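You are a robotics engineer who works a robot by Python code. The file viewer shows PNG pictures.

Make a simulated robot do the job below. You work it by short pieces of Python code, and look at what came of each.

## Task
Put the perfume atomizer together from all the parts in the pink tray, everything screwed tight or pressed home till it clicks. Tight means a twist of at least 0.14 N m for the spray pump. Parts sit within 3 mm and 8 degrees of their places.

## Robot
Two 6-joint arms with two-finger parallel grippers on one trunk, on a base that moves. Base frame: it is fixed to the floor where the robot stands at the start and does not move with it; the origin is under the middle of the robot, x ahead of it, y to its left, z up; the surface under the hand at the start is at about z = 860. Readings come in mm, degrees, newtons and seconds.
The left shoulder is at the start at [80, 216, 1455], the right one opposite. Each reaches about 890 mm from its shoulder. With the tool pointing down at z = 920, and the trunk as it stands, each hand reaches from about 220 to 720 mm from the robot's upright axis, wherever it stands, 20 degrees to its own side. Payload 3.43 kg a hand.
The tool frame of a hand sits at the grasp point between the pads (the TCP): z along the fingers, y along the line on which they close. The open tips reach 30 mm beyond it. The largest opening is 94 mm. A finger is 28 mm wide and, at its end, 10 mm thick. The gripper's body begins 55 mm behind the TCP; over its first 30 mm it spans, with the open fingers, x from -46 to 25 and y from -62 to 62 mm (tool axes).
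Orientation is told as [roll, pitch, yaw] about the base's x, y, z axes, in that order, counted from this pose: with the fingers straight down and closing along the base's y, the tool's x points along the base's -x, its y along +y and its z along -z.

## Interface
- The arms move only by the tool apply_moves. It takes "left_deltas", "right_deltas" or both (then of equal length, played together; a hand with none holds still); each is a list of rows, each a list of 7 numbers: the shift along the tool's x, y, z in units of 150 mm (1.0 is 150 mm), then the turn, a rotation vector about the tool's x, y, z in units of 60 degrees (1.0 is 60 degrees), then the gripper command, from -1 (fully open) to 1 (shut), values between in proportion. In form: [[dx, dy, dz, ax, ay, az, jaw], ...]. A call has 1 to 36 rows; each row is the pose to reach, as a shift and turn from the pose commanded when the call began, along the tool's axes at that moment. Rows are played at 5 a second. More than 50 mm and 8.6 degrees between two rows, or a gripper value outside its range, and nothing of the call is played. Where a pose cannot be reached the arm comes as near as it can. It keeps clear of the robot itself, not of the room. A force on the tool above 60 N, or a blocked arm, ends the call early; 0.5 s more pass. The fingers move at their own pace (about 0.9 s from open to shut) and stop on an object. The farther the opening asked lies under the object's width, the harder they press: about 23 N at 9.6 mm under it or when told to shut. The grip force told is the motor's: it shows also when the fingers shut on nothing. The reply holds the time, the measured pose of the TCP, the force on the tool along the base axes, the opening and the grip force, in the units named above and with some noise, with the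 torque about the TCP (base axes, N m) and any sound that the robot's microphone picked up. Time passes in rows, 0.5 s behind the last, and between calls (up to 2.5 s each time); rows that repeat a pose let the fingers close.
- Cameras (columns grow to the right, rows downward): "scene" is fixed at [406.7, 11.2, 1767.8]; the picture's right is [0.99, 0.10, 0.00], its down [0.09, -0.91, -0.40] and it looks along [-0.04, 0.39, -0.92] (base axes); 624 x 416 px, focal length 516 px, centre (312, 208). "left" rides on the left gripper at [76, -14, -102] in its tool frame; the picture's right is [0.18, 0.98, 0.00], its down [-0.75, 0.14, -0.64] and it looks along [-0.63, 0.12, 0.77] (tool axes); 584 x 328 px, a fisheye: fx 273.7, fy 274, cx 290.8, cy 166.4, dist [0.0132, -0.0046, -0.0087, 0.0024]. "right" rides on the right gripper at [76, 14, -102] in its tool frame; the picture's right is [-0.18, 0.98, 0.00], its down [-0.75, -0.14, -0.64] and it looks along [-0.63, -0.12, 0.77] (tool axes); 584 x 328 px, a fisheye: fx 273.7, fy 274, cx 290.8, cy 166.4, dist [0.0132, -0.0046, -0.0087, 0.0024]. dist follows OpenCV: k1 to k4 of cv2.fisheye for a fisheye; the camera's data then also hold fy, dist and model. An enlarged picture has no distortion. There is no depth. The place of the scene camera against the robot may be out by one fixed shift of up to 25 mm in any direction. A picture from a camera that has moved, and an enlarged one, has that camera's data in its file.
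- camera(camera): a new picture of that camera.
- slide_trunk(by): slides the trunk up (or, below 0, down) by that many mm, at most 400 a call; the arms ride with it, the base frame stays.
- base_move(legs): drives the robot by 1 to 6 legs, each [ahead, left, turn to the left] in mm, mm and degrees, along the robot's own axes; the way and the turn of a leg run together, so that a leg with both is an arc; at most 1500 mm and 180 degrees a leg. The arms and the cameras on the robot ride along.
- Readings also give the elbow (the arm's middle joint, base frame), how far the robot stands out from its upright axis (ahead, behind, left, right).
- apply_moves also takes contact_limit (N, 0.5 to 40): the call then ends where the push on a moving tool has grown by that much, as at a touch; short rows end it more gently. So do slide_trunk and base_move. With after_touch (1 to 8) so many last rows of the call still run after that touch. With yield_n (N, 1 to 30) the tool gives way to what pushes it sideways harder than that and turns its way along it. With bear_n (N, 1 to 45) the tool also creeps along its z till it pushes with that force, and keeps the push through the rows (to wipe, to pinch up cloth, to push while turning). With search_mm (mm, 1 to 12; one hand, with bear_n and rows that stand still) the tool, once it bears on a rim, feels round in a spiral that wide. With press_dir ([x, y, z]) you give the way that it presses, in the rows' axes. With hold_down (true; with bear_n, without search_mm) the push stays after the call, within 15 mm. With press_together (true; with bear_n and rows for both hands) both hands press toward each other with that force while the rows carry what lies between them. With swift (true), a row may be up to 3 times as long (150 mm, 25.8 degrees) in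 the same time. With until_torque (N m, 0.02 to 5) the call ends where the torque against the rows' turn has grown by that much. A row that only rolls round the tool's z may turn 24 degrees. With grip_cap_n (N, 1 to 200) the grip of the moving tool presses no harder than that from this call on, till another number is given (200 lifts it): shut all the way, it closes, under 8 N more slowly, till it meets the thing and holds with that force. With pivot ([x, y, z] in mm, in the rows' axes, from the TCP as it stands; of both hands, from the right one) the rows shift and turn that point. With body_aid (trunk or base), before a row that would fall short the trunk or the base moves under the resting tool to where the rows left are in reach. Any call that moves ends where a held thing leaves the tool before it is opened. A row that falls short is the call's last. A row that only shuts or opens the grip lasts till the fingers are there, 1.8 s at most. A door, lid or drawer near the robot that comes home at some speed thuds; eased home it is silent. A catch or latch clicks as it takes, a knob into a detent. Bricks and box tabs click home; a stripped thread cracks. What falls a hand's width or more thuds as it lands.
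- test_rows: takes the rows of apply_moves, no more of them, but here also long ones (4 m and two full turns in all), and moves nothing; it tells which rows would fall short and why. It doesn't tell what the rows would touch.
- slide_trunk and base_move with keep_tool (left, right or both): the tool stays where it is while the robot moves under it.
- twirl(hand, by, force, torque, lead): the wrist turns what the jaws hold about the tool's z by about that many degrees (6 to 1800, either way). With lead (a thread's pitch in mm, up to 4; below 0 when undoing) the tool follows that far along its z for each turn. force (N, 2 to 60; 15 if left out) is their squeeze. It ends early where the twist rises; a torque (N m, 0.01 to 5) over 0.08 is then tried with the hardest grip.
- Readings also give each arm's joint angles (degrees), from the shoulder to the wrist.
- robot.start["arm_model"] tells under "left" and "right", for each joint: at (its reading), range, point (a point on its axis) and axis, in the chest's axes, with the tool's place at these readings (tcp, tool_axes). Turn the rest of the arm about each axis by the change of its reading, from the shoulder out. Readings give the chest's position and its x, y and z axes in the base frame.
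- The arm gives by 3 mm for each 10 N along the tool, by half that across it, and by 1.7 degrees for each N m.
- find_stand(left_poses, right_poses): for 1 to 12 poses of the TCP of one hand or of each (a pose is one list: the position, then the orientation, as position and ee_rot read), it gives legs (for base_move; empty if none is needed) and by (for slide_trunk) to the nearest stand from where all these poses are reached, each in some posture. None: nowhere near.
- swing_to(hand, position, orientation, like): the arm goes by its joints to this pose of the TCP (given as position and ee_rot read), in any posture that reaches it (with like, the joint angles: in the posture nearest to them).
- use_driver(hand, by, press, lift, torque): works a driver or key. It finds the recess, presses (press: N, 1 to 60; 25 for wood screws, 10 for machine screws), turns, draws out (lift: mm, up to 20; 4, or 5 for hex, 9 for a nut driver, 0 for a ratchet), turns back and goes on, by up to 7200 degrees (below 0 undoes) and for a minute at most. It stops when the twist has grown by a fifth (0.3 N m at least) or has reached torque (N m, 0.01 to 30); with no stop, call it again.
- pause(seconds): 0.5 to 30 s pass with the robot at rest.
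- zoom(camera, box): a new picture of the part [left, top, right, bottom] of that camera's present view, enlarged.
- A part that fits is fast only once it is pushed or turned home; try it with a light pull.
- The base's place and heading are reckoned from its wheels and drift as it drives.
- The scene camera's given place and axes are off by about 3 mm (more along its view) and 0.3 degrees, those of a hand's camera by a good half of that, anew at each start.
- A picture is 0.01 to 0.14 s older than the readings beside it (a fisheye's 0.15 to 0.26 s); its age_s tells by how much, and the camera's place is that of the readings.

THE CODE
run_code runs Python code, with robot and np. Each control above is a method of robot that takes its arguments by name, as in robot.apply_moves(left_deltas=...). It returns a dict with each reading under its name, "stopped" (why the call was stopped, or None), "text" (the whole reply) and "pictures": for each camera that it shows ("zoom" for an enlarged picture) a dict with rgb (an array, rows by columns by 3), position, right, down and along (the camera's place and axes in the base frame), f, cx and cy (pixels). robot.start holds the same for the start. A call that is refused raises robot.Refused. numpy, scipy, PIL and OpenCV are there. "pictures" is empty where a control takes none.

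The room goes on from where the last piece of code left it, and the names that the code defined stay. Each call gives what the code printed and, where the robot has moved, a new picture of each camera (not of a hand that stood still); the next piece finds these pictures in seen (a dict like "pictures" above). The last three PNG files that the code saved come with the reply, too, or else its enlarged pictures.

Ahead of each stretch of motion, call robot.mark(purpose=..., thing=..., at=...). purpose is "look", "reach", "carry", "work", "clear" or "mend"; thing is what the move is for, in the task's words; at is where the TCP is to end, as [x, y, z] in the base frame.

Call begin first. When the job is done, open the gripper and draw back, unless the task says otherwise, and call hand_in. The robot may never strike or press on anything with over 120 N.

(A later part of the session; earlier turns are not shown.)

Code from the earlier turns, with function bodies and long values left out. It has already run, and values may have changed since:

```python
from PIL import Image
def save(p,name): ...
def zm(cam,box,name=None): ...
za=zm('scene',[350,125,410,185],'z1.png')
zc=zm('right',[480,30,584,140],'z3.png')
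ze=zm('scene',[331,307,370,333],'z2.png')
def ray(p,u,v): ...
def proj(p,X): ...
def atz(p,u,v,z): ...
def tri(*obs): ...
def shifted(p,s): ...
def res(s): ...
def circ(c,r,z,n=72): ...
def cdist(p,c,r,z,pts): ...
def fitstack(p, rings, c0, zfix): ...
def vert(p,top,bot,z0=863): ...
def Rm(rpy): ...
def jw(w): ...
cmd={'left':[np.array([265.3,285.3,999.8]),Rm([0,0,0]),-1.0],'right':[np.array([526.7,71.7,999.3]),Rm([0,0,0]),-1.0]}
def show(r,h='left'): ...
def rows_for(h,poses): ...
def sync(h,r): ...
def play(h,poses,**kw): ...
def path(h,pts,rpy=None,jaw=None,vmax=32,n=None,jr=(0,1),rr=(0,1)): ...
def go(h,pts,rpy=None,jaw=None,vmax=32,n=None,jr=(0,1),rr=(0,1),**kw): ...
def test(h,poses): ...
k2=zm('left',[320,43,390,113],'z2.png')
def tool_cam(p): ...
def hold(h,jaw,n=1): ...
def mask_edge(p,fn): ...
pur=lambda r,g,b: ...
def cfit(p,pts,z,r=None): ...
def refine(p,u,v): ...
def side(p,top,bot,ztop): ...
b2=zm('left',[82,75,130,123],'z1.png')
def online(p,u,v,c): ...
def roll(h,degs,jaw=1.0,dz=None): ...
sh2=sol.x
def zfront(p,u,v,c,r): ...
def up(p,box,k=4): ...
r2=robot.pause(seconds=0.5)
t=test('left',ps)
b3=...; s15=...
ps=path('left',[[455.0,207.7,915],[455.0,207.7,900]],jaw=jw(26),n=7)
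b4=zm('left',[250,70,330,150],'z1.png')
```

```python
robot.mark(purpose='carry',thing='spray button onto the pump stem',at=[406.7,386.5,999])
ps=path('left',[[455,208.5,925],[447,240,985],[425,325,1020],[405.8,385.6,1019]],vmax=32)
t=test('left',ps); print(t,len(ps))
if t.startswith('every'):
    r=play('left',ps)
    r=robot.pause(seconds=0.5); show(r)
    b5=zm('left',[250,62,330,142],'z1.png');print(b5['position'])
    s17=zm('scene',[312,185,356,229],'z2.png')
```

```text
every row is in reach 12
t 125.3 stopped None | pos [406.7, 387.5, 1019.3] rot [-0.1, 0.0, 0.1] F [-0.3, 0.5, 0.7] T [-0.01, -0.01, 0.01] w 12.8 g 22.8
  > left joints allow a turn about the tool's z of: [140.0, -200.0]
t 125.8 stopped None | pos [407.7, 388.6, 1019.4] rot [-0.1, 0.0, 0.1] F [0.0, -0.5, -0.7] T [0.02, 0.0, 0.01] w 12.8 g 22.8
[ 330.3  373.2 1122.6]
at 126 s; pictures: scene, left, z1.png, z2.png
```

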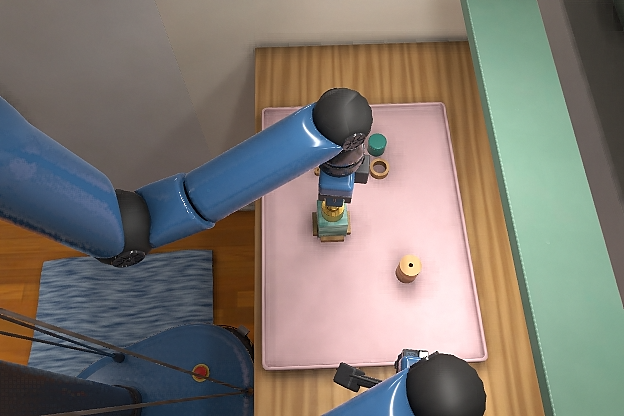

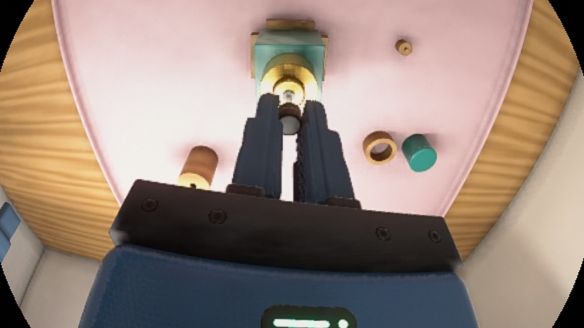

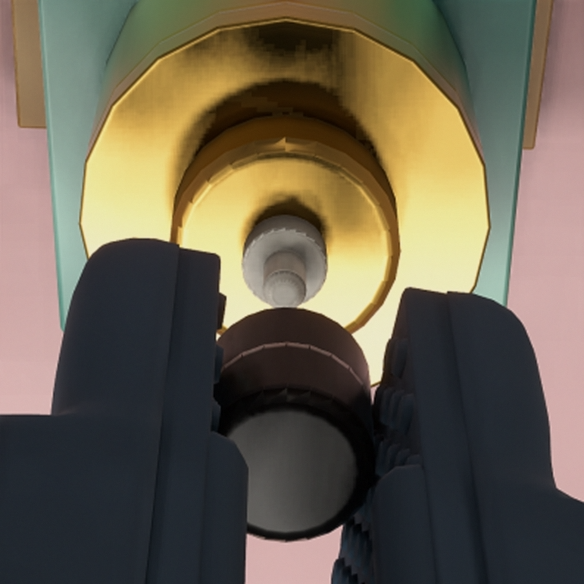

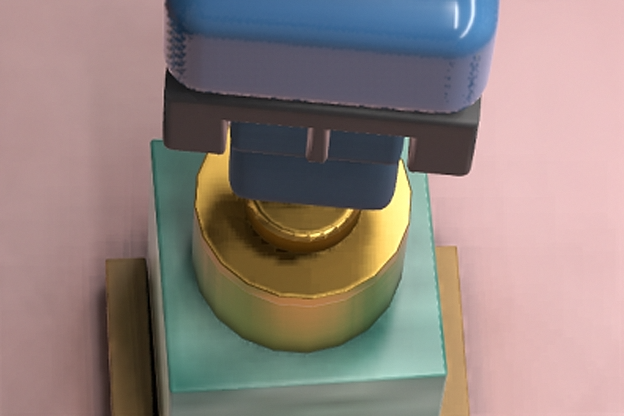

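```python
ctop=[(81,222),(86,160),(113,103),(160,57),(220,26),(287,18),(353,29),(414,63),(460,110),(486,168),(490,230),(478,288)]
for z in (951,953,955):
    print('collar',z,cfit(b5,ctop,z),'base',cfit(b5,[(242,268),(327,268),(285,229),(255,240),(315,240)],z+9.1)[0],'stem',atz(b5,285,290,z+14)[:2])
btop=[(292,541),(250,532),(335,528),(360,503),(374,465),(365,425),(335,398),(292,389),(250,396),(222,418)]
for z in (995.6,997.6,999.6):
    c=cfit(b5,btop,z); print('button',z,c,cfit(b5,[(290,307),(255,313),(330,317),(228,332),(358,340)],z-13,c[0][2]))
S17=shifted(s17,sh2)
print('scene: finger tip corners',atz(S17,229,185,987),atz(S17,394,196,987),' collar',atz(S17,196,205,953),atz(S17,412,205,953))
T5=tool_cam(b5); print('finger corners',atz(T5,220,257,32.5),atz(T5,405,288,32.5))
```

```text
collar 951 (array([406.45, 386.16,  20.02]), np.float64(0.09450430230679141)) base [406.46 386.17   3.98] stem [406.18 386.18]
collar 953 (array([405.56, 386.01,  19.79]), np.float64(0.09340285356194962)) base [405.52 386.01   3.93] stem [405.22 386.01]
collar 955 (array([404.67, 385.86,  19.55]), np.float64(0.09230140481711706)) base [404.59 385.85   3.88] stem [404.26 385.85]
button 995.6 (array([406.16, 386.67,   6.87]), np.float64(0.13184955946522744)) (array([405.86, 386.62,   6.87]), np.float64(0.02852132672120867))
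button 997.6 (array([404.97, 386.45,   6.76]), np.float64(0.1297731884500153)) (array([404.76, 386.43,   6.76]), np.float64(0.02822146075165712))
button 999.6 (array([403.77, 386.24,   6.65]), np.float64(0.12769681743482417)) (array([403.67, 386.24,   6.65]), np.float64(0.02805451044433515))
scene: finger tip corners [393.9  372.11 987.  ] [422.78 372.99 987.  ]  collar [387.69 382.5  953.  ] [426.84 386.56 953.  ]
finger corners [12.92 -8.2  32.5 ] [13.03  6.39 32.5 ]
at 126 s; pictures: none, as the robot has not moved
```

```python
ps=path('left',[[406.1,385.05,1014],[406.1,385.05,994]],n=10)
r=play('left',ps,contact_limit=3)
r2=robot.pause(seconds=0.5); show(r2)
b6=zm('left',[240,62,340,162],'z1.png');print(b6['position'])
```

```text
t 128.0 stopped stopped in row 8 (left hand): the force on the tool changed by as much as was asked; the commanded pose now lies on the row's line, as far along as the tool got | pos [407.0, 387.3, 1002.6] rot [-0.1, -0.1, 0.1] F [1.5, -0.5, 1.3] T [0.02, -0.06, -0.01] w 12.8 g 23.2
  > left joints allow a turn about the tool's z of: [140.0, -200.0]
  > stopped in row 8 (left hand): the force on the tool changed by as much as was asked; the commanded pose now lies on the row's line, as far along as the tool got
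t 128.5 stopped None | pos [406.8, 387.3, 1002.6] rot [-0.1, 0.0, 0.1] F [0.8, -0.2, 1.3] T [-0.02, -0.06, 0.01] w 12.8 g 23.1
[ 330.9  372.1 1105.3]
at 128 s; pictures: scene, left, z1.png
```

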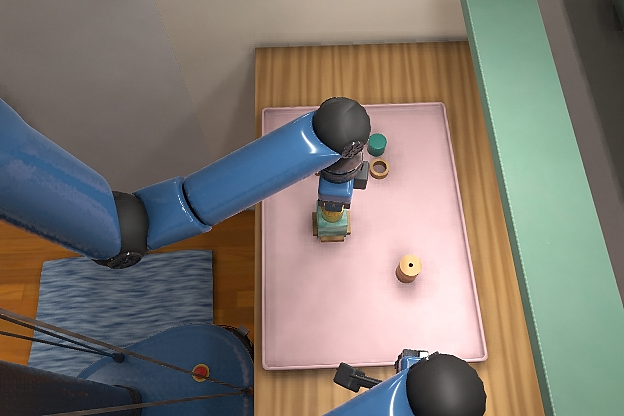

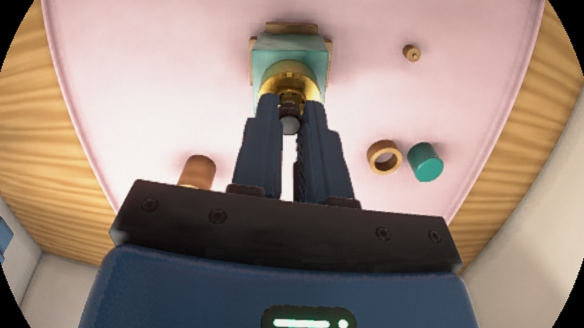

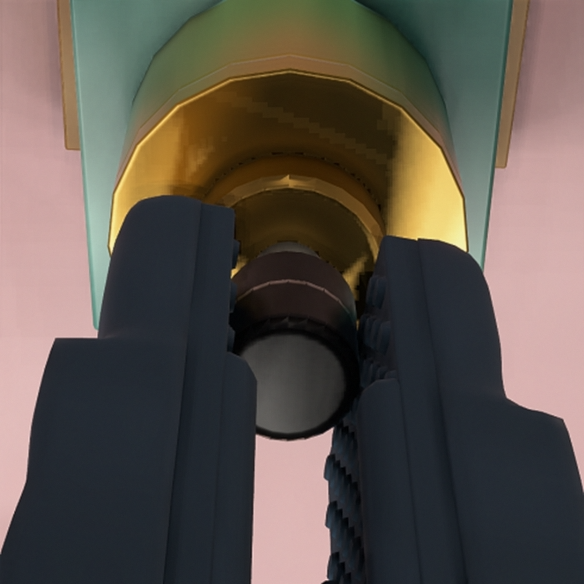

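```python
b7=zm('left',[248,68,332,140],'z1.png')
im=np.asarray(b6['rgb']).astype(float); Image.fromarray((255*(im/255)**0.6).astype(np.uint8)).crop((180,140,420,460)).resize((960,1280),Image.LANCZOS).save('z2.png')
ctop=[(108,252),(113,195),(137,143),(178,102),(232,77),(291,70),(350,80),(402,110),(441,152),(464,204),(468,250)]
for z in (951,953,955):
    a=cfit(b6,ctop,z)
    c=cfit(b6,[(293,440),(262,433),(330,430),(352,408),(361,378),(352,345),(328,324),(293,317),(258,324)],z+27)
    d=cfit(b6,[(292,252),(265,257),(322,260),(243,272),(343,277)],z+14,c[0][2])
    print(z,a,'btop',c[0],'bbot',d[0],'offset',c[0][:2]-a[0][:2],d[0][:2]-a[0][:2])
```

```text
951 (array([406.81, 385.11,  20.06]), np.float64(0.07680851885249826)) btop [407.14 385.78   6.95] bbot [407.1  385.64   6.95] offset [0.33 0.68] [0.29 0.53]
953 (array([405.83, 384.94,  19.8 ]), np.float64(0.07581294505012807)) btop [405.94 385.57   6.84] bbot [406.01 385.44   6.84] offset [0.11 0.63] [0.18 0.5 ]
955 (array([404.84, 384.77,  19.54]), np.float64(0.07481737124777214)) btop [404.74 385.35   6.73] bbot [404.91 385.25   6.73] offset [-0.1   0.59] [0.07 0.48]
at 128 s; pictures: z1.png, z2.png
```

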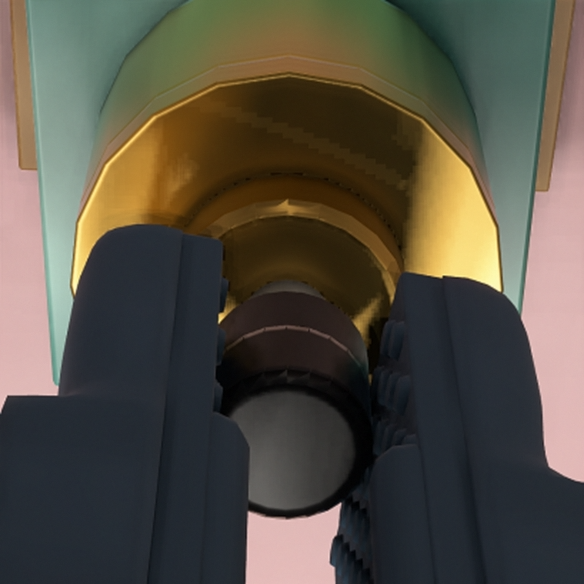

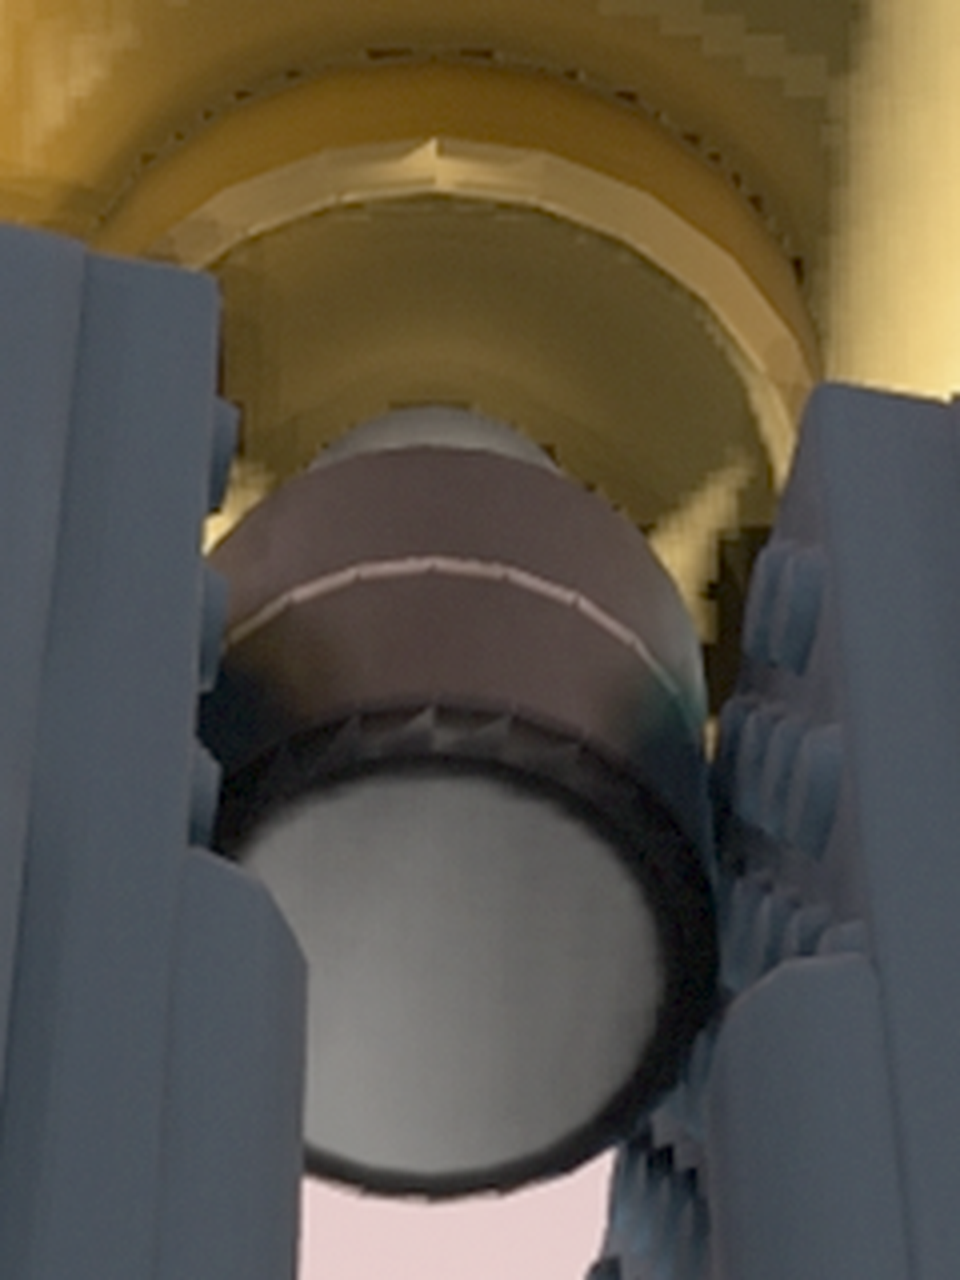

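```python
robot.mark(purpose='work',thing='press the spray button home on the stem',at=[406.7,386.8,998])
p=cmd['left'][0].copy();R=cmd['left'][1]
r=play('left',[(p+[0,-0.55,0.2],R,1.0)])
r=play('left',hold('left',1.0,10),bear_n=20,search_mm=2)
print(r['text'])
b8=zm('left',[240,62,340,162],'z1.png');print(b8['position'])
```

```text
t 128.9 stopped None | pos [407.2, 387.0, 1002.6] rot [0.0, 0.0, 0.1] F [0.5, 1.6, 1.2] T [0.11, -0.03, 0.0] w 12.8 g 23.1
  > left joints allow a turn about the tool's z of: [140.0, -200.0]
t 132.3 stopped stopped in row 10 (left hand): it sank and bears again, or is held from two sides; the commanded pose is now the measured one | pos [408.4, 386.7, 994.0] rot [-0.2, 0.5, 0.2] F [-1.4, -1.9, 2.0] T [-0.03, 0.03, 0.01] w 12.9 g 22.7
  > left joints allow a turn about the tool's z of: [140.0, -200.0]
  > the left tool went since the first touch: [0.8, 0.5, -6.8]
  > heard: snap
  > stopped in row 10 (left hand): it sank and bears again, or is held from two sides; the commanded pose is now the measured one
time: 132.3
left_position: [408.4, 386.7, 994.0]
left_ee_rot: [-0.2, 0.5, 0.2]
left_contact_force: [-1.4, -1.9, 2.0]
left_mean force: [0.19, 1.94, 8.8]
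left_wrist_torque: [-0.03, 0.03, 0.01]
left_width: 12.9
left_grip_force: 22.7
left_joint angles: [27.6, 3.1, 0.0, 103.1, 0.0, -106.7, -27.4]
left_elbow: [128.2, 243.9, 1144.3]
right_position: [526.6, 71.2, 1051.2]
right_ee_rot: [0.0, 0.1, 0.0]
right_contact_force: [0.0, 0.4, 1.0]
right_mean force: [-0.01, -0.2, -0.08]
right_wrist_torque: [0.01, -0.03, 0.02]
right_width: 94.4
right_grip_force: 0.0
right_joint angles: [-32.8, 30.2, 0.0, 74.6, 0.0, -104.9, 32.8]
right_elbow: [263.0, -102.6, 1211.2]
left joints allow a turn about the tool's z of: [140.0, -200.0]
the left tool went since the first touch: [0.8, 0.5, -6.8]
trunk travel left (down, up): [-837.0, 3.0]
robot x, y, heading: [1.7, 3.2, -0.1]
stands out: [579.0, 332.0, 439.0, 312.0]
chest position: [1.1, -0.3, 1505.9]
chest axes: [[1.0, 0.0, -0.0002], [0.0, 1.0, 0.0001], [0.0002, -0.0001, 1.0]]
heard: snap
stopped in row 10 (left hand): it sank and bears again, or is held from two sides; the commanded pose is now the measured one
[ 333.2  372.4 1096.8]
at 132 s; pictures: scene, left, z1.png
```

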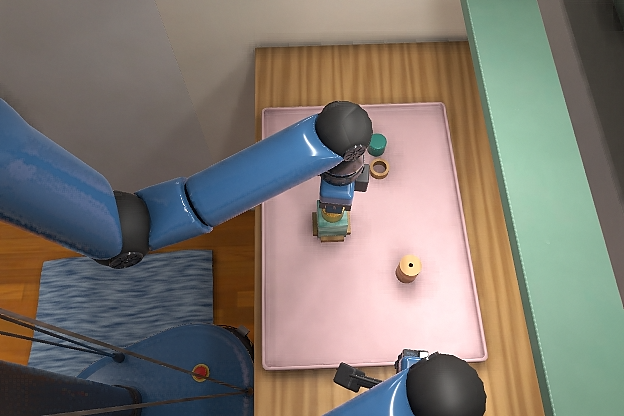

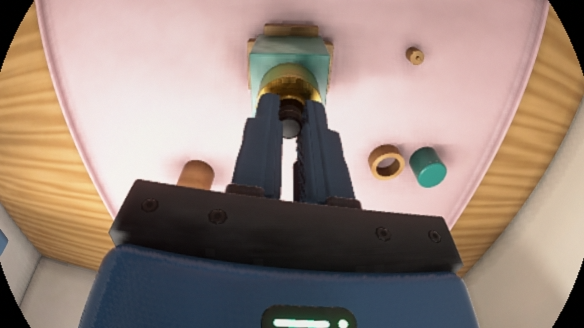

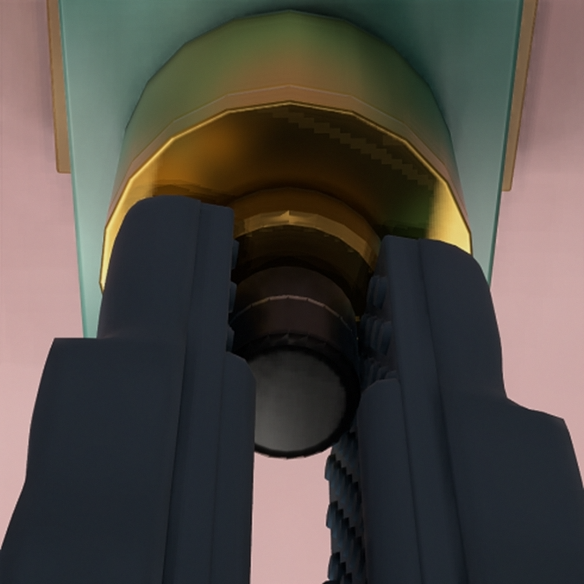

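```python
r0=robot.pause(seconds=0.5); print(r0['left_position'],r0['left_mean force'])
b9=zm('left',[240,42,340,142],'z1.png')
robot.mark(purpose='work',thing='light pull on the spray button',at=[408,386.7,996.5])
p=cmd['left'][0].copy();R=cmd['left'][1]
r=play('left',[(p+[0,0,z],R,1.0) for z in (0.8,1.8,2.8,2.8,2.8,2.8)],contact_limit=7)
print(r.get('left_mean force'))
b10=zm('left',[240,42,340,142],'z2.png');print(b9['position'],b10['position'])
```

```text
[408.4, 387.0, 994.1] [-1.36, -1.94, 1.49]
t 134.1 stopped None | pos [409.4, 387.2, 993.6] rot [-0.1, 0.4, 0.2] F [1.0, 0.6, -3.4] T [-0.01, -0.02, 0.0] w 12.9 g 22.8
  > left joints allow a turn about the tool's z of: [140.0, -200.0]
[-0.03, -0.24, -4.69]
[ 333.1  372.6 1096.8] [ 333.6  373.2 1097.3]
at 134 s; pictures: scene, z1.png, z2.png
```

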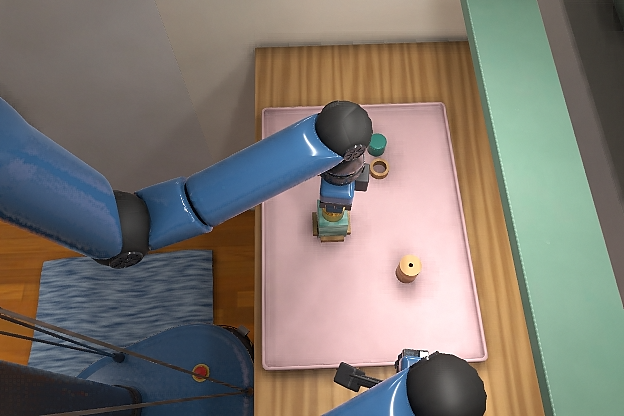

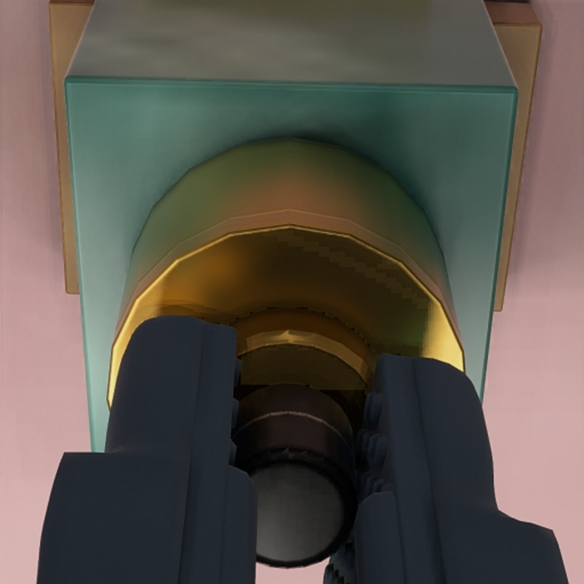

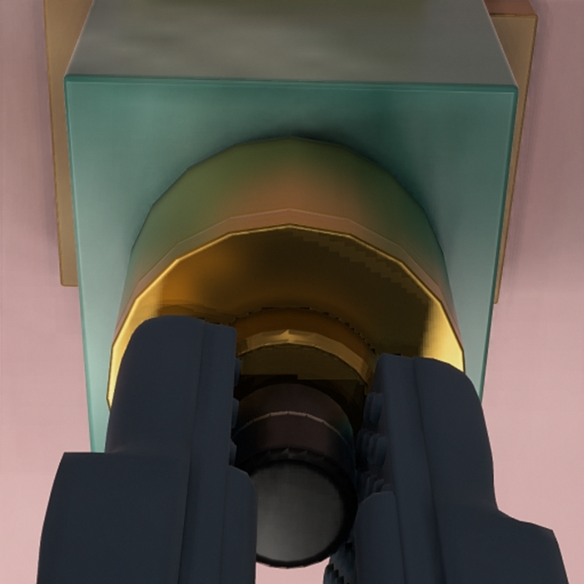

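```python
robot.mark(purpose='clear',thing='spray button',at=[408.4,387,1020])
p=cmd['left'][0].copy();R=cmd['left'][1]
r=play('left',[(p+[0,0,-1.2],R,1.0),(p+[0,0,-2.2],R,1.0),(p+[0,0,-2.2],R,jw(28))])
robot.mark(purpose='reach',thing='green cap',at=[480.9,558.2,915])
ps=path('left',[[408.4,387,1008],[414,400,1025],[450,480,1010],[479,552,962],[480.9,558.2,948]],rpy=[0,0,0],jaw=jw(54),jr=(0,0.6),vmax=30)
t=test('left',ps); print(t,len(ps))
if t.startswith('every'):
    r=play('left',ps)
    r=robot.pause(seconds=0.5); show(r)
    L5=robot.camera(camera='left')['pictures']['left']
    u,v=proj(L5,[480.9,558.2,885])[0]
    k3=zm('left',[int(u-50),int(v-50),int(u+50),int(v+50)],'z1.png');print(k3['position'])
    s18=zm('scene',[305,180,365,245],'z2.png')
    w2=zm('left',[0,20,130,150],'z3.png')
```

```text
t 135.0 stopped None | pos [409.1, 387.6, 993.2] rot [-0.1, 0.4, 0.2] F [1.0, -0.4, 0.3] T [-0.01, -0.01, 0.03] w 28.2 g 0.1
  > left joints allow a turn about the tool's z of: [140.0, -200.0]
every row is in reach 12
t 137.9 stopped None | pos [480.9, 558.4, 948.0] rot [-0.1, 0.0, 0.1] F [0.3, -0.8, 0.1] T [0.04, 0.01, 0.02] w 53.9 g 0.1
  > left joints allow a turn about the tool's z of: [130.0, -210.0]
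t 138.4 stopped None | pos [481.0, 558.3, 948.0] rot [0.0, 0.0, 0.1] F [-0.6, 0.6, 1.2] T [0.0, 0.02, -0.02] w 53.9 g 0.0
[ 406.1  544.6 1050.5]
at 138 s; pictures: scene, left, z1.png, z2.png, z3.png
```

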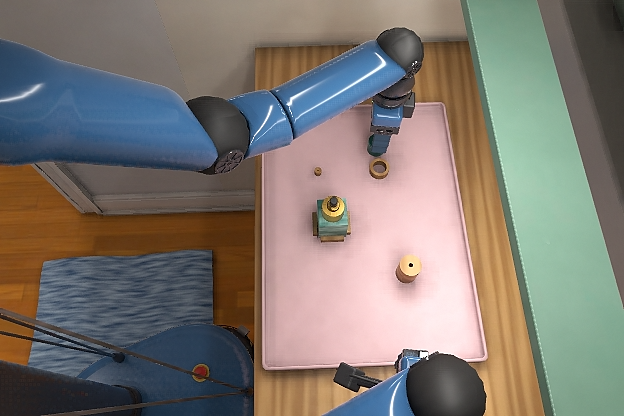

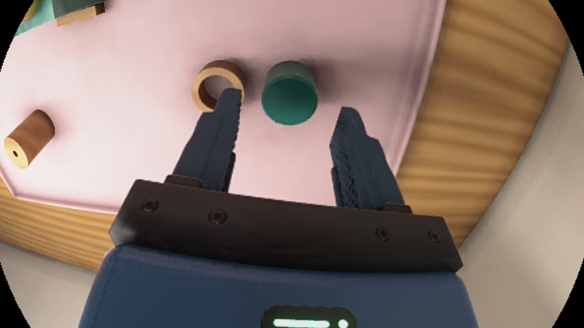

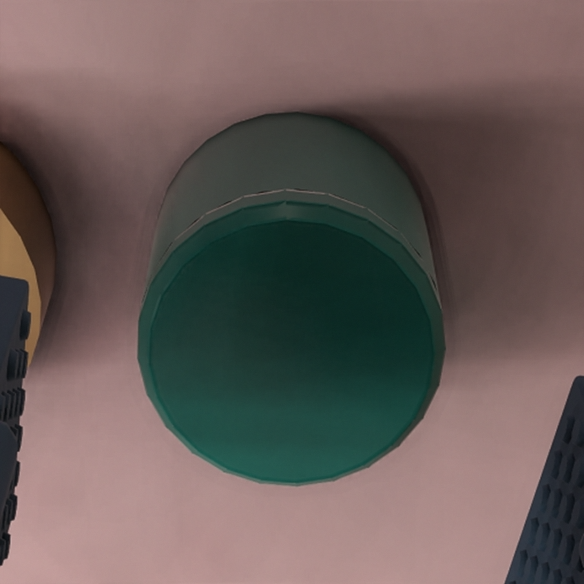

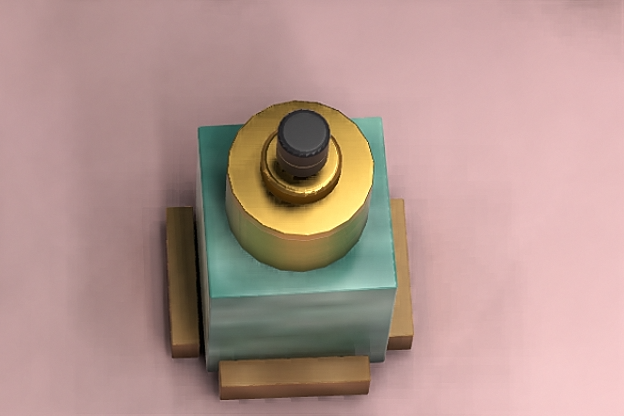

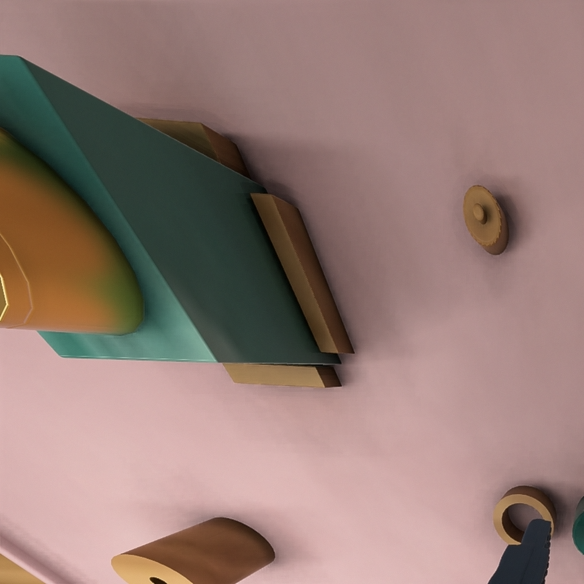

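```python
S18=shifted(s18,sh2)
cc=atz(S18,301,167.5,953); print('collar',cc,'button top',online(S18,304,131,cc[:2]))
for fl in (863,865,867):
    fitstack(k3,[([(288,220),(149,355),(295,482),(433,355),(190,262),(392,265)],'top','top'),([(287,202),(137,350),(446,355)],'cap','sh'),([(295,112),(205,142),(385,148),(168,190),(420,200)],'cap','floor')],[480,555],{'floor':fl})
print(tri((k3,291,353),(k2,290,366)),tri((k3,291,353),(shifted(za,sh2),295,112)))
```

```text
collar [407.4 385.5 953. ] button top [407.28 385.5  976.95]
[482.67 558.05] {'cap': np.float64(36.2), 'top': np.float64(32.9)} {'sh': np.float64(893.1), 'top': np.float64(894.5), 'floor': 863} rms 0.11
[481.85 557.91] {'cap': np.float64(35.8), 'top': np.float64(32.5)} {'sh': np.float64(894.8), 'top': np.float64(896.2), 'floor': 865} rms 0.11
[481.03 557.76] {'cap': np.float64(35.4), 'top': np.float64(32.2)} {'sh': np.float64(896.5), 'top': np.float64(897.9), 'floor': 867} rms 0.11
(array([479.87, 557.43, 897.4 ]), [0.5, 0.5]) (array([481.38, 557.79, 895.19]), [0.1, 0.1])
at 138 s; pictures: none, as the robot has not moved
```

```python
ps=path('left',[[480.5,558.5,930],[480.5,558.5,916.5]],jaw=jw(44),n=5)
ps+=[(ps[-1][0],ps[-1][1],1.0)]
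r=play('left',ps)
k4=zm('left',[230,60,350,180],'z1.png');print(k4['position'])
```

```text
t 140.7 stopped None | pos [480.9, 560.1, 915.3] rot [0.3, -0.3, 0.1] F [1.0, 0.3, -0.5] T [0.01, -0.03, 0.0] w 34.5 g 22.5
  > left joints allow a turn about the tool's z of: [130.0, -210.0]
[ 404.1  544.7 1017.2]
at 141 s; pictures: scene, left, z1.png
```

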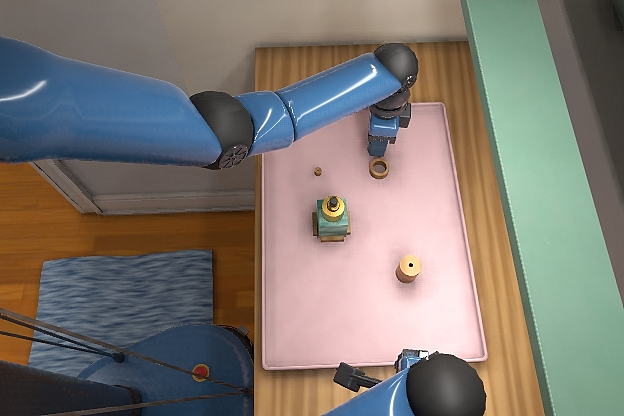

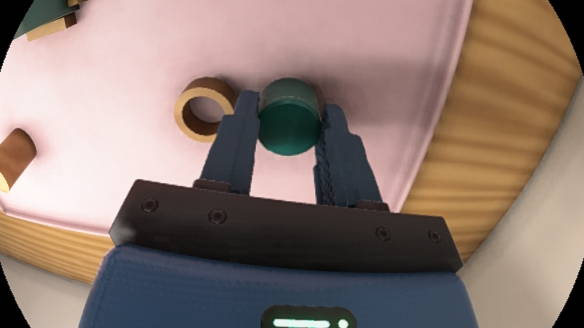

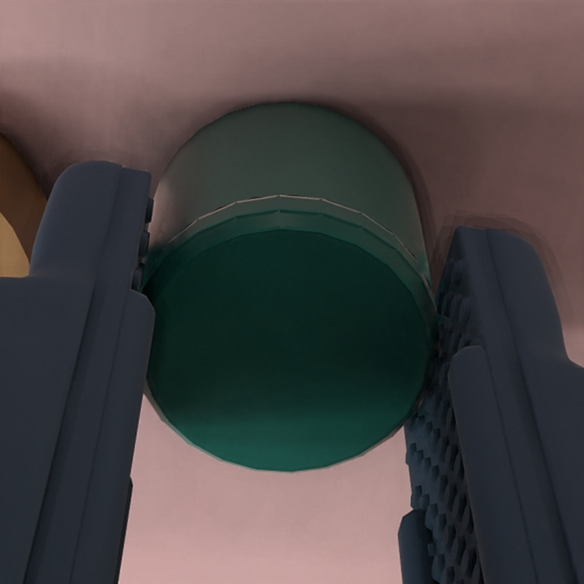

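```python
robot.mark(purpose='carry',thing='green cap onto the pump',at=[406.5,386,1004])
ps=path('left',[[480.3,557.5,945],[468,520,1012],[438,452,1038],[406.2,385.6,1037]],vmax=32)
t=test('left',ps); print(t,len(ps))
if t.startswith('every'):
    r=play('left',ps)
    r=robot.pause(seconds=0.5); show(r)
    k5=zm('left',[228,40,352,164],'z1.png');print(k5['position'])
    s19=zm('scene',[310,182,358,230],'z2.png')
```

```text
every row is in reach 13
t 143.7 stopped None | pos [405.0, 386.6, 1037.9] rot [0.0, 0.0, 0.2] F [-0.4, 0.8, 0.2] T [-0.02, 0.04, 0.04] w 34.5 g 23.1
  > left joints allow a turn about the tool's z of: [140.0, -200.0]
t 144.2 stopped None | pos [405.0, 386.5, 1037.8] rot [0.0, 0.0, 0.2] F [0.4, 0.0, -0.1] T [-0.04, 0.01, -0.02] w 34.5 g 22.9
[ 329.3  371.4 1138.1]
at 144 s; pictures: scene, left, z1.png, z2.png
```

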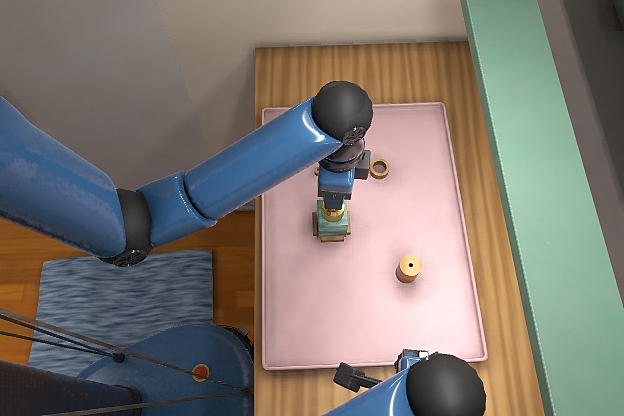

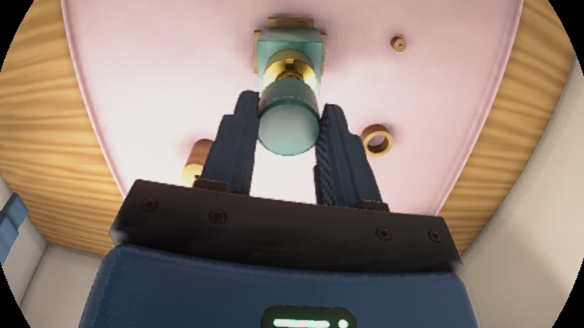

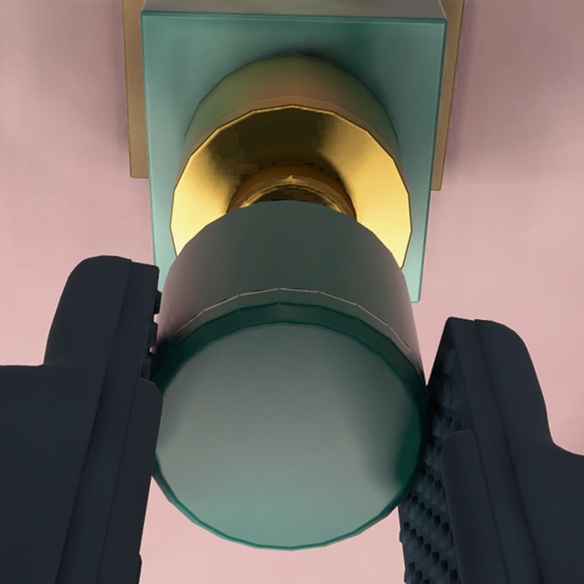

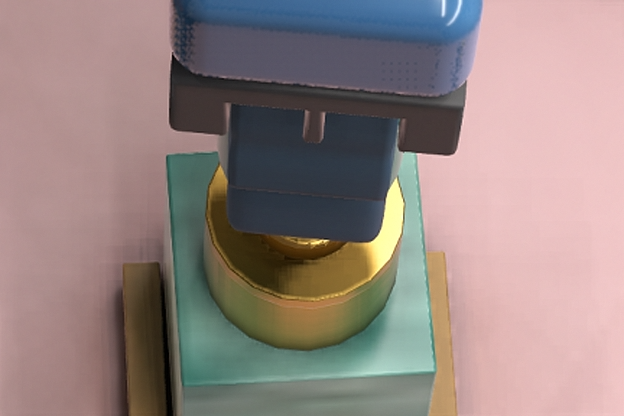

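```python
ctop=[(170,226),(175,190),(191,155),(218,127),(254,110),(293,105),(332,112),(367,131),(392,160),(409,196),(412,232)]
for z in (951,953,955): print('collar',z,cfit(k5,ctop,z))
for z in (1015.5,1017.5,1019.5):
    a=cfit(k5,[(287,321),(156,440),(290,545),(418,440),(200,352),(378,355),(195,512),(385,512)],z)
    print('cap top',z,a,'bottom',cfit(k5,[(290,200),(250,204),(330,208),(210,224),(370,230),(180,255),(398,265)],z-31.2,17.9))
S19=shifted(s19,sh2)
a=(atz(S19,206,205,953)+atz(S19,405,213,953))/2; print('scene collar',a)
for z in (990,1000): print('scene cap',z,atz(S19,218,143,z),atz(S19,401,152,z),(atz(S19,218,143,z)+atz(S19,401,152,z))/2)
```

```text
collar 951 (array([406.58, 385.46,  19.91]), np.float64(0.085514999723598))
collar 953 (array([405.75, 385.31,  19.7 ]), np.float64(0.08460088962499239))
collar 955 (array([404.93, 385.16,  19.48]), np.float64(0.08368677952640244))
cap top 1015.5 (array([406.58, 385.26,  16.07]), np.float64(0.15338228050486175)) bottom (array([406.56, 384.88,  17.9 ]), np.float64(0.07702646036776108))
cap top 1017.5 (array([405.32, 385.04,  15.81]), np.float64(0.15088012258471462)) bottom (array([405.83, 384.74,  17.9 ]), np.float64(0.11992221043894319))
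cap top 1019.5 (array([404.06, 384.81,  15.54]), np.float64(0.14837796466456296)) bottom (array([405.1 , 384.61,  17.9 ]), np.float64(0.16542396081550179))
scene collar [407.34 385.59 953.  ]
scene cap 990 [389.53 381.35 990.  ] [424.46 383.08 990.  ] [407.   382.21 990.  ]
scene cap 1000 [ 389.76  376.81 1000.  ] [ 424.25  378.51 1000.  ] [ 407.    377.66 1000.  ]
at 144 s; pictures: none, as the robot has not moved
```

```python
ps=path('left',[[406.2,386.0,1031],[406.2,386.0,1004]],n=11)
r=play('left',ps,contact_limit=3)
k6=zm('left',[228,40,352,164],'z1.png');print(k6['position'])
```

```text
t 146.6 stopped None | pos [406.3, 387.9, 1003.2] rot [0.0, 0.0, 0.2] F [-0.1, -0.9, 0.0] T [-0.02, 0.02, 0.03] w 34.5 g 22.9
  > left joints allow a turn about the tool's z of: [140.0, -200.0]
[ 329.4  372.4 1105.8]
at 147 s; pictures: scene, left, z1.png
```

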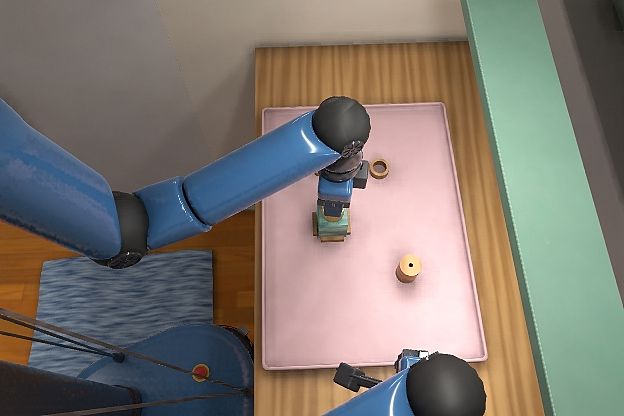

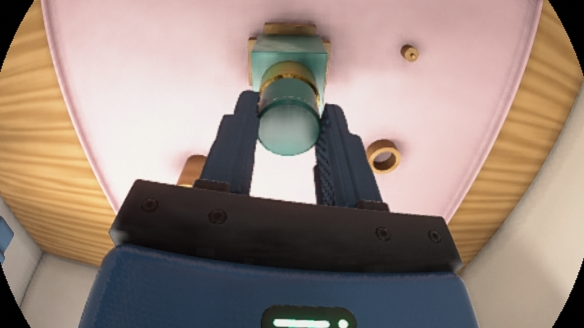

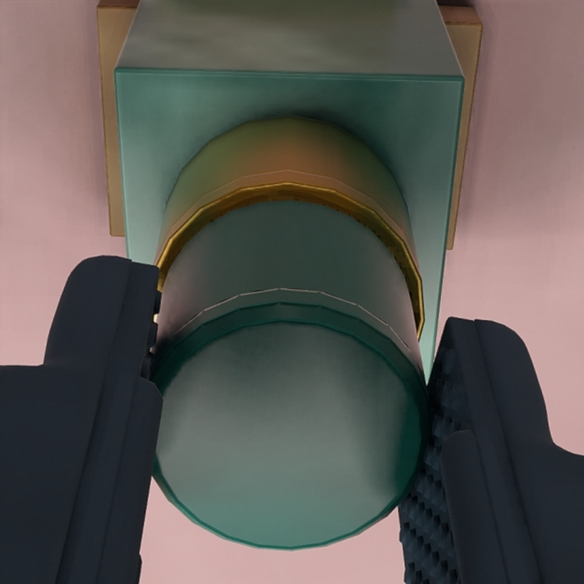

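```python
robot.mark(purpose='work',thing='press the green cap home',at=[406.3,387,1000])
r=play('left',hold('left',1.0,12),bear_n=22)
print(r['left_mean force'])
k7=zm('left',[228,40,352,164],'z1.png');print(k7['position'])
```

```text
t 149.3 stopped None | pos [406.6, 387.1, 997.8] rot [0.1, -0.5, 0.0] F [-0.4, 1.0, 21.8] T [-0.04, 0.01, -0.1] w 34.7 g 23.0
  > left joints allow a turn about the tool's z of: [140.0, -200.0]
  > heard: snap
[-0.59, 0.2, 18.19]
[ 329.3  373.1 1102.1]
at 149 s; pictures: scene, left, z1.png
```

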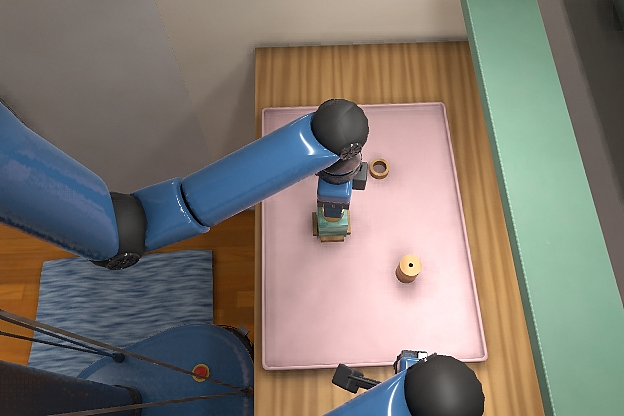

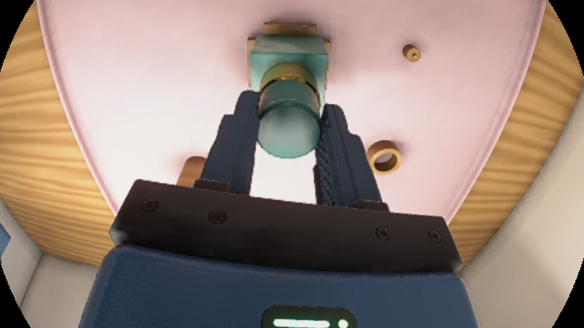

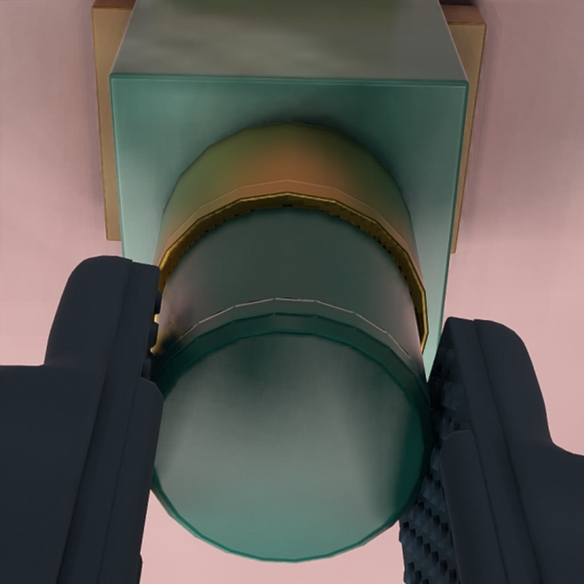

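```python
robot.mark(purpose='work',thing='light pull on the green cap',at=[406.5,387,1000])
p=cmd['left'][0].copy();R=cmd['left'][1]
r=play('left',[(p+[0,0,z],R,1.0) for z in (3,6.5,9,10.5,11.7,11.7,11.7,11.7)])
print(r.get('left_mean force'))
k8=zm('left',[228,40,352,164],'z1.png');print(k8['position'])
```

```text
t 151.0 stopped None | pos [406.8, 387.6, 998.1] rot [-0.1, 0.0, 0.3] F [-0.6, 0.2, -4.5] T [0.02, -0.01, 0.03] w 34.7 g 23.1
  > left joints allow a turn about the tool's z of: [140.0, -200.0]
[0.13, -0.39, -3.95]
[ 329.9  374.  1101.9]
at 151 s; pictures: scene, z1.png
```

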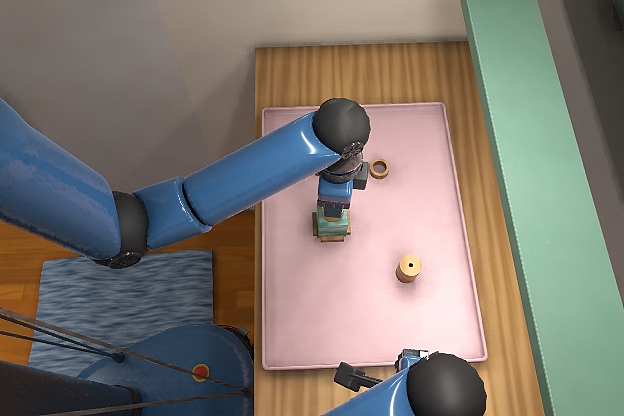

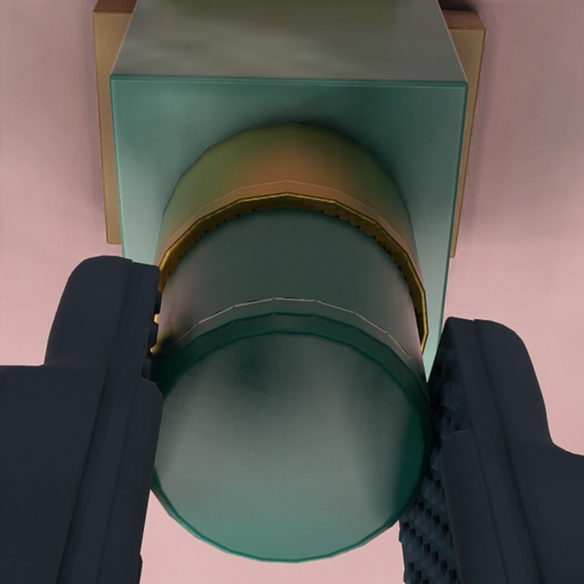

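```python
robot.mark(purpose='clear',thing='assembled perfume atomizer',at=[400,520,1050])
p=cmd['left'][0].copy();R=cmd['left'][1]
r=play('left',[(p+[0,0,-1.5],R,1.0),(p+[0,0,-1.5],R,jw(54))])
ps=path('left',[[406.3,387,1020],[406,402,1034],[400,520,1050]],rpy=[0,0,0],jaw=-1,jr=(0,0.6),vmax=26)
t=test('left',ps); print(t,len(ps))
if t.startswith('every'):
    r=play('left',ps)
    r=robot.pause(seconds=1.0); show(r)
    s20=zm('scene',[300,178,370,248],'z1.png')
    L6=robot.camera(camera='left')['pictures']['left']
    u,v=proj(L6,[406.5,386,935])[0]; print(u,v)
    w3=zm('left',[max(0,int(u-65)),max(0,int(v-65)),int(u+65),int(v+65)],'z2.png')
    s21=zm('scene',[240,95,510,380],'z3.png')
```

```text
t 152.0 stopped None | pos [406.7, 386.7, 997.8] rot [-0.1, 0.0, 0.3] F [0.3, -0.1, -0.6] T [0.02, 0.01, 0.0] w 53.8 g 0.0
  > left joints allow a turn about the tool's z of: [140.0, -200.0]
every row is in reach 9
t 154.2 stopped None | pos [400.1, 520.0, 1040.4] rot [0.1, 0.5, 0.2] F [0.9, 0.3, 0.3] T [0.02, 0.02, -0.01] w 93.1 g 0.1
  > left joints allow a turn about the tool's z of: [120.0, -210.0]
t 155.2 stopped None | pos [400.0, 519.9, 1039.9] rot [0.1, 0.6, 0.2] F [-0.1, -0.6, -0.1] T [-0.01, -0.01, -0.01] w 93.1 g 0.0
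134.33734392409653 60.94210434872625
at 155 s; pictures: scene, left, z1.png, z2.png, z3.png
```

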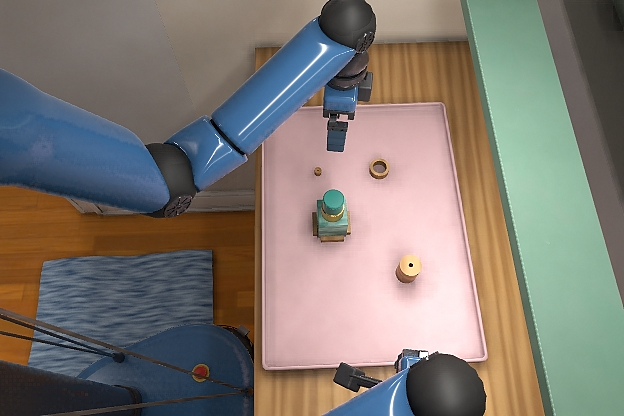

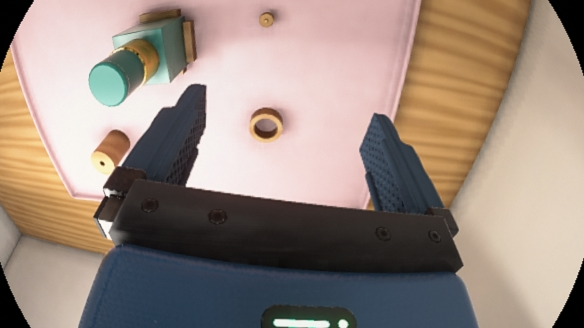

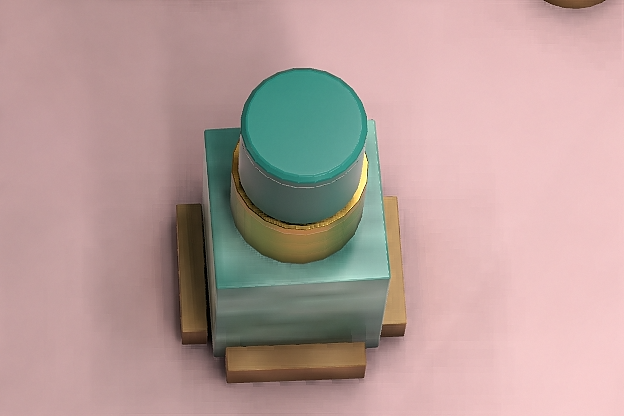

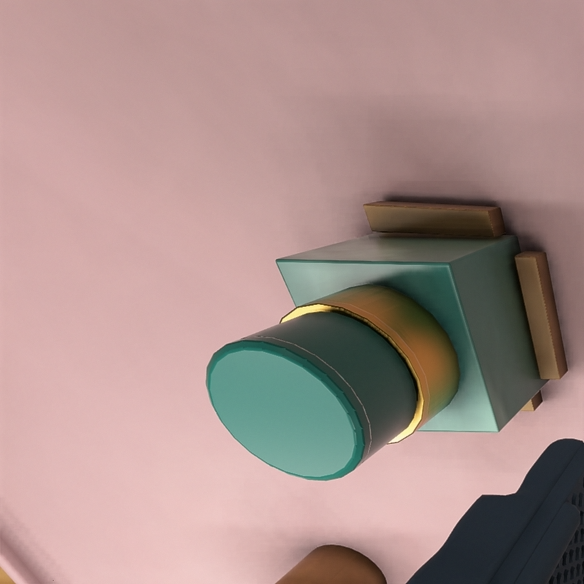

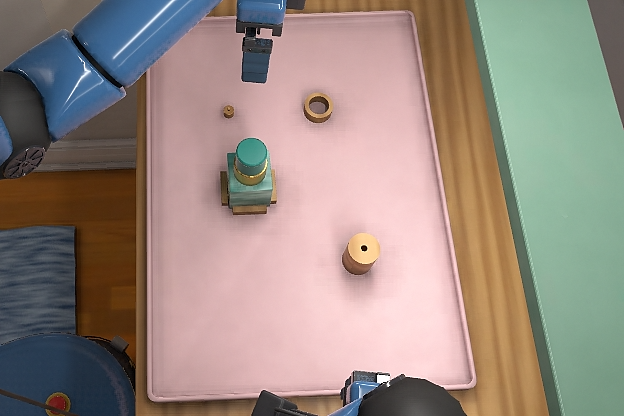

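```python
S20=shifted(s20,sh2)
print('cap top',tri((S20,304,124),(w3,283,412)))
q=np.array([atz(S20,u,v,925) for u,v in [(217,288),(389,278),(375,119),(204,130)]]);print('bottle top centre',q.mean(0))
print('cap top over bottle axis',online(S20,304,124,q.mean(0)[:2]))
```

```text
cap top (array([407.18, 386.3 , 982.  ]), [0.3, 0.3])
bottle top centre [406.76 386.11 925.  ]
cap top over bottle axis [406.87 386.11 982.05]
at 155 s; pictures: none, as the robot has not moved
```

Request:
hand_in()

```text
Handed in.
```

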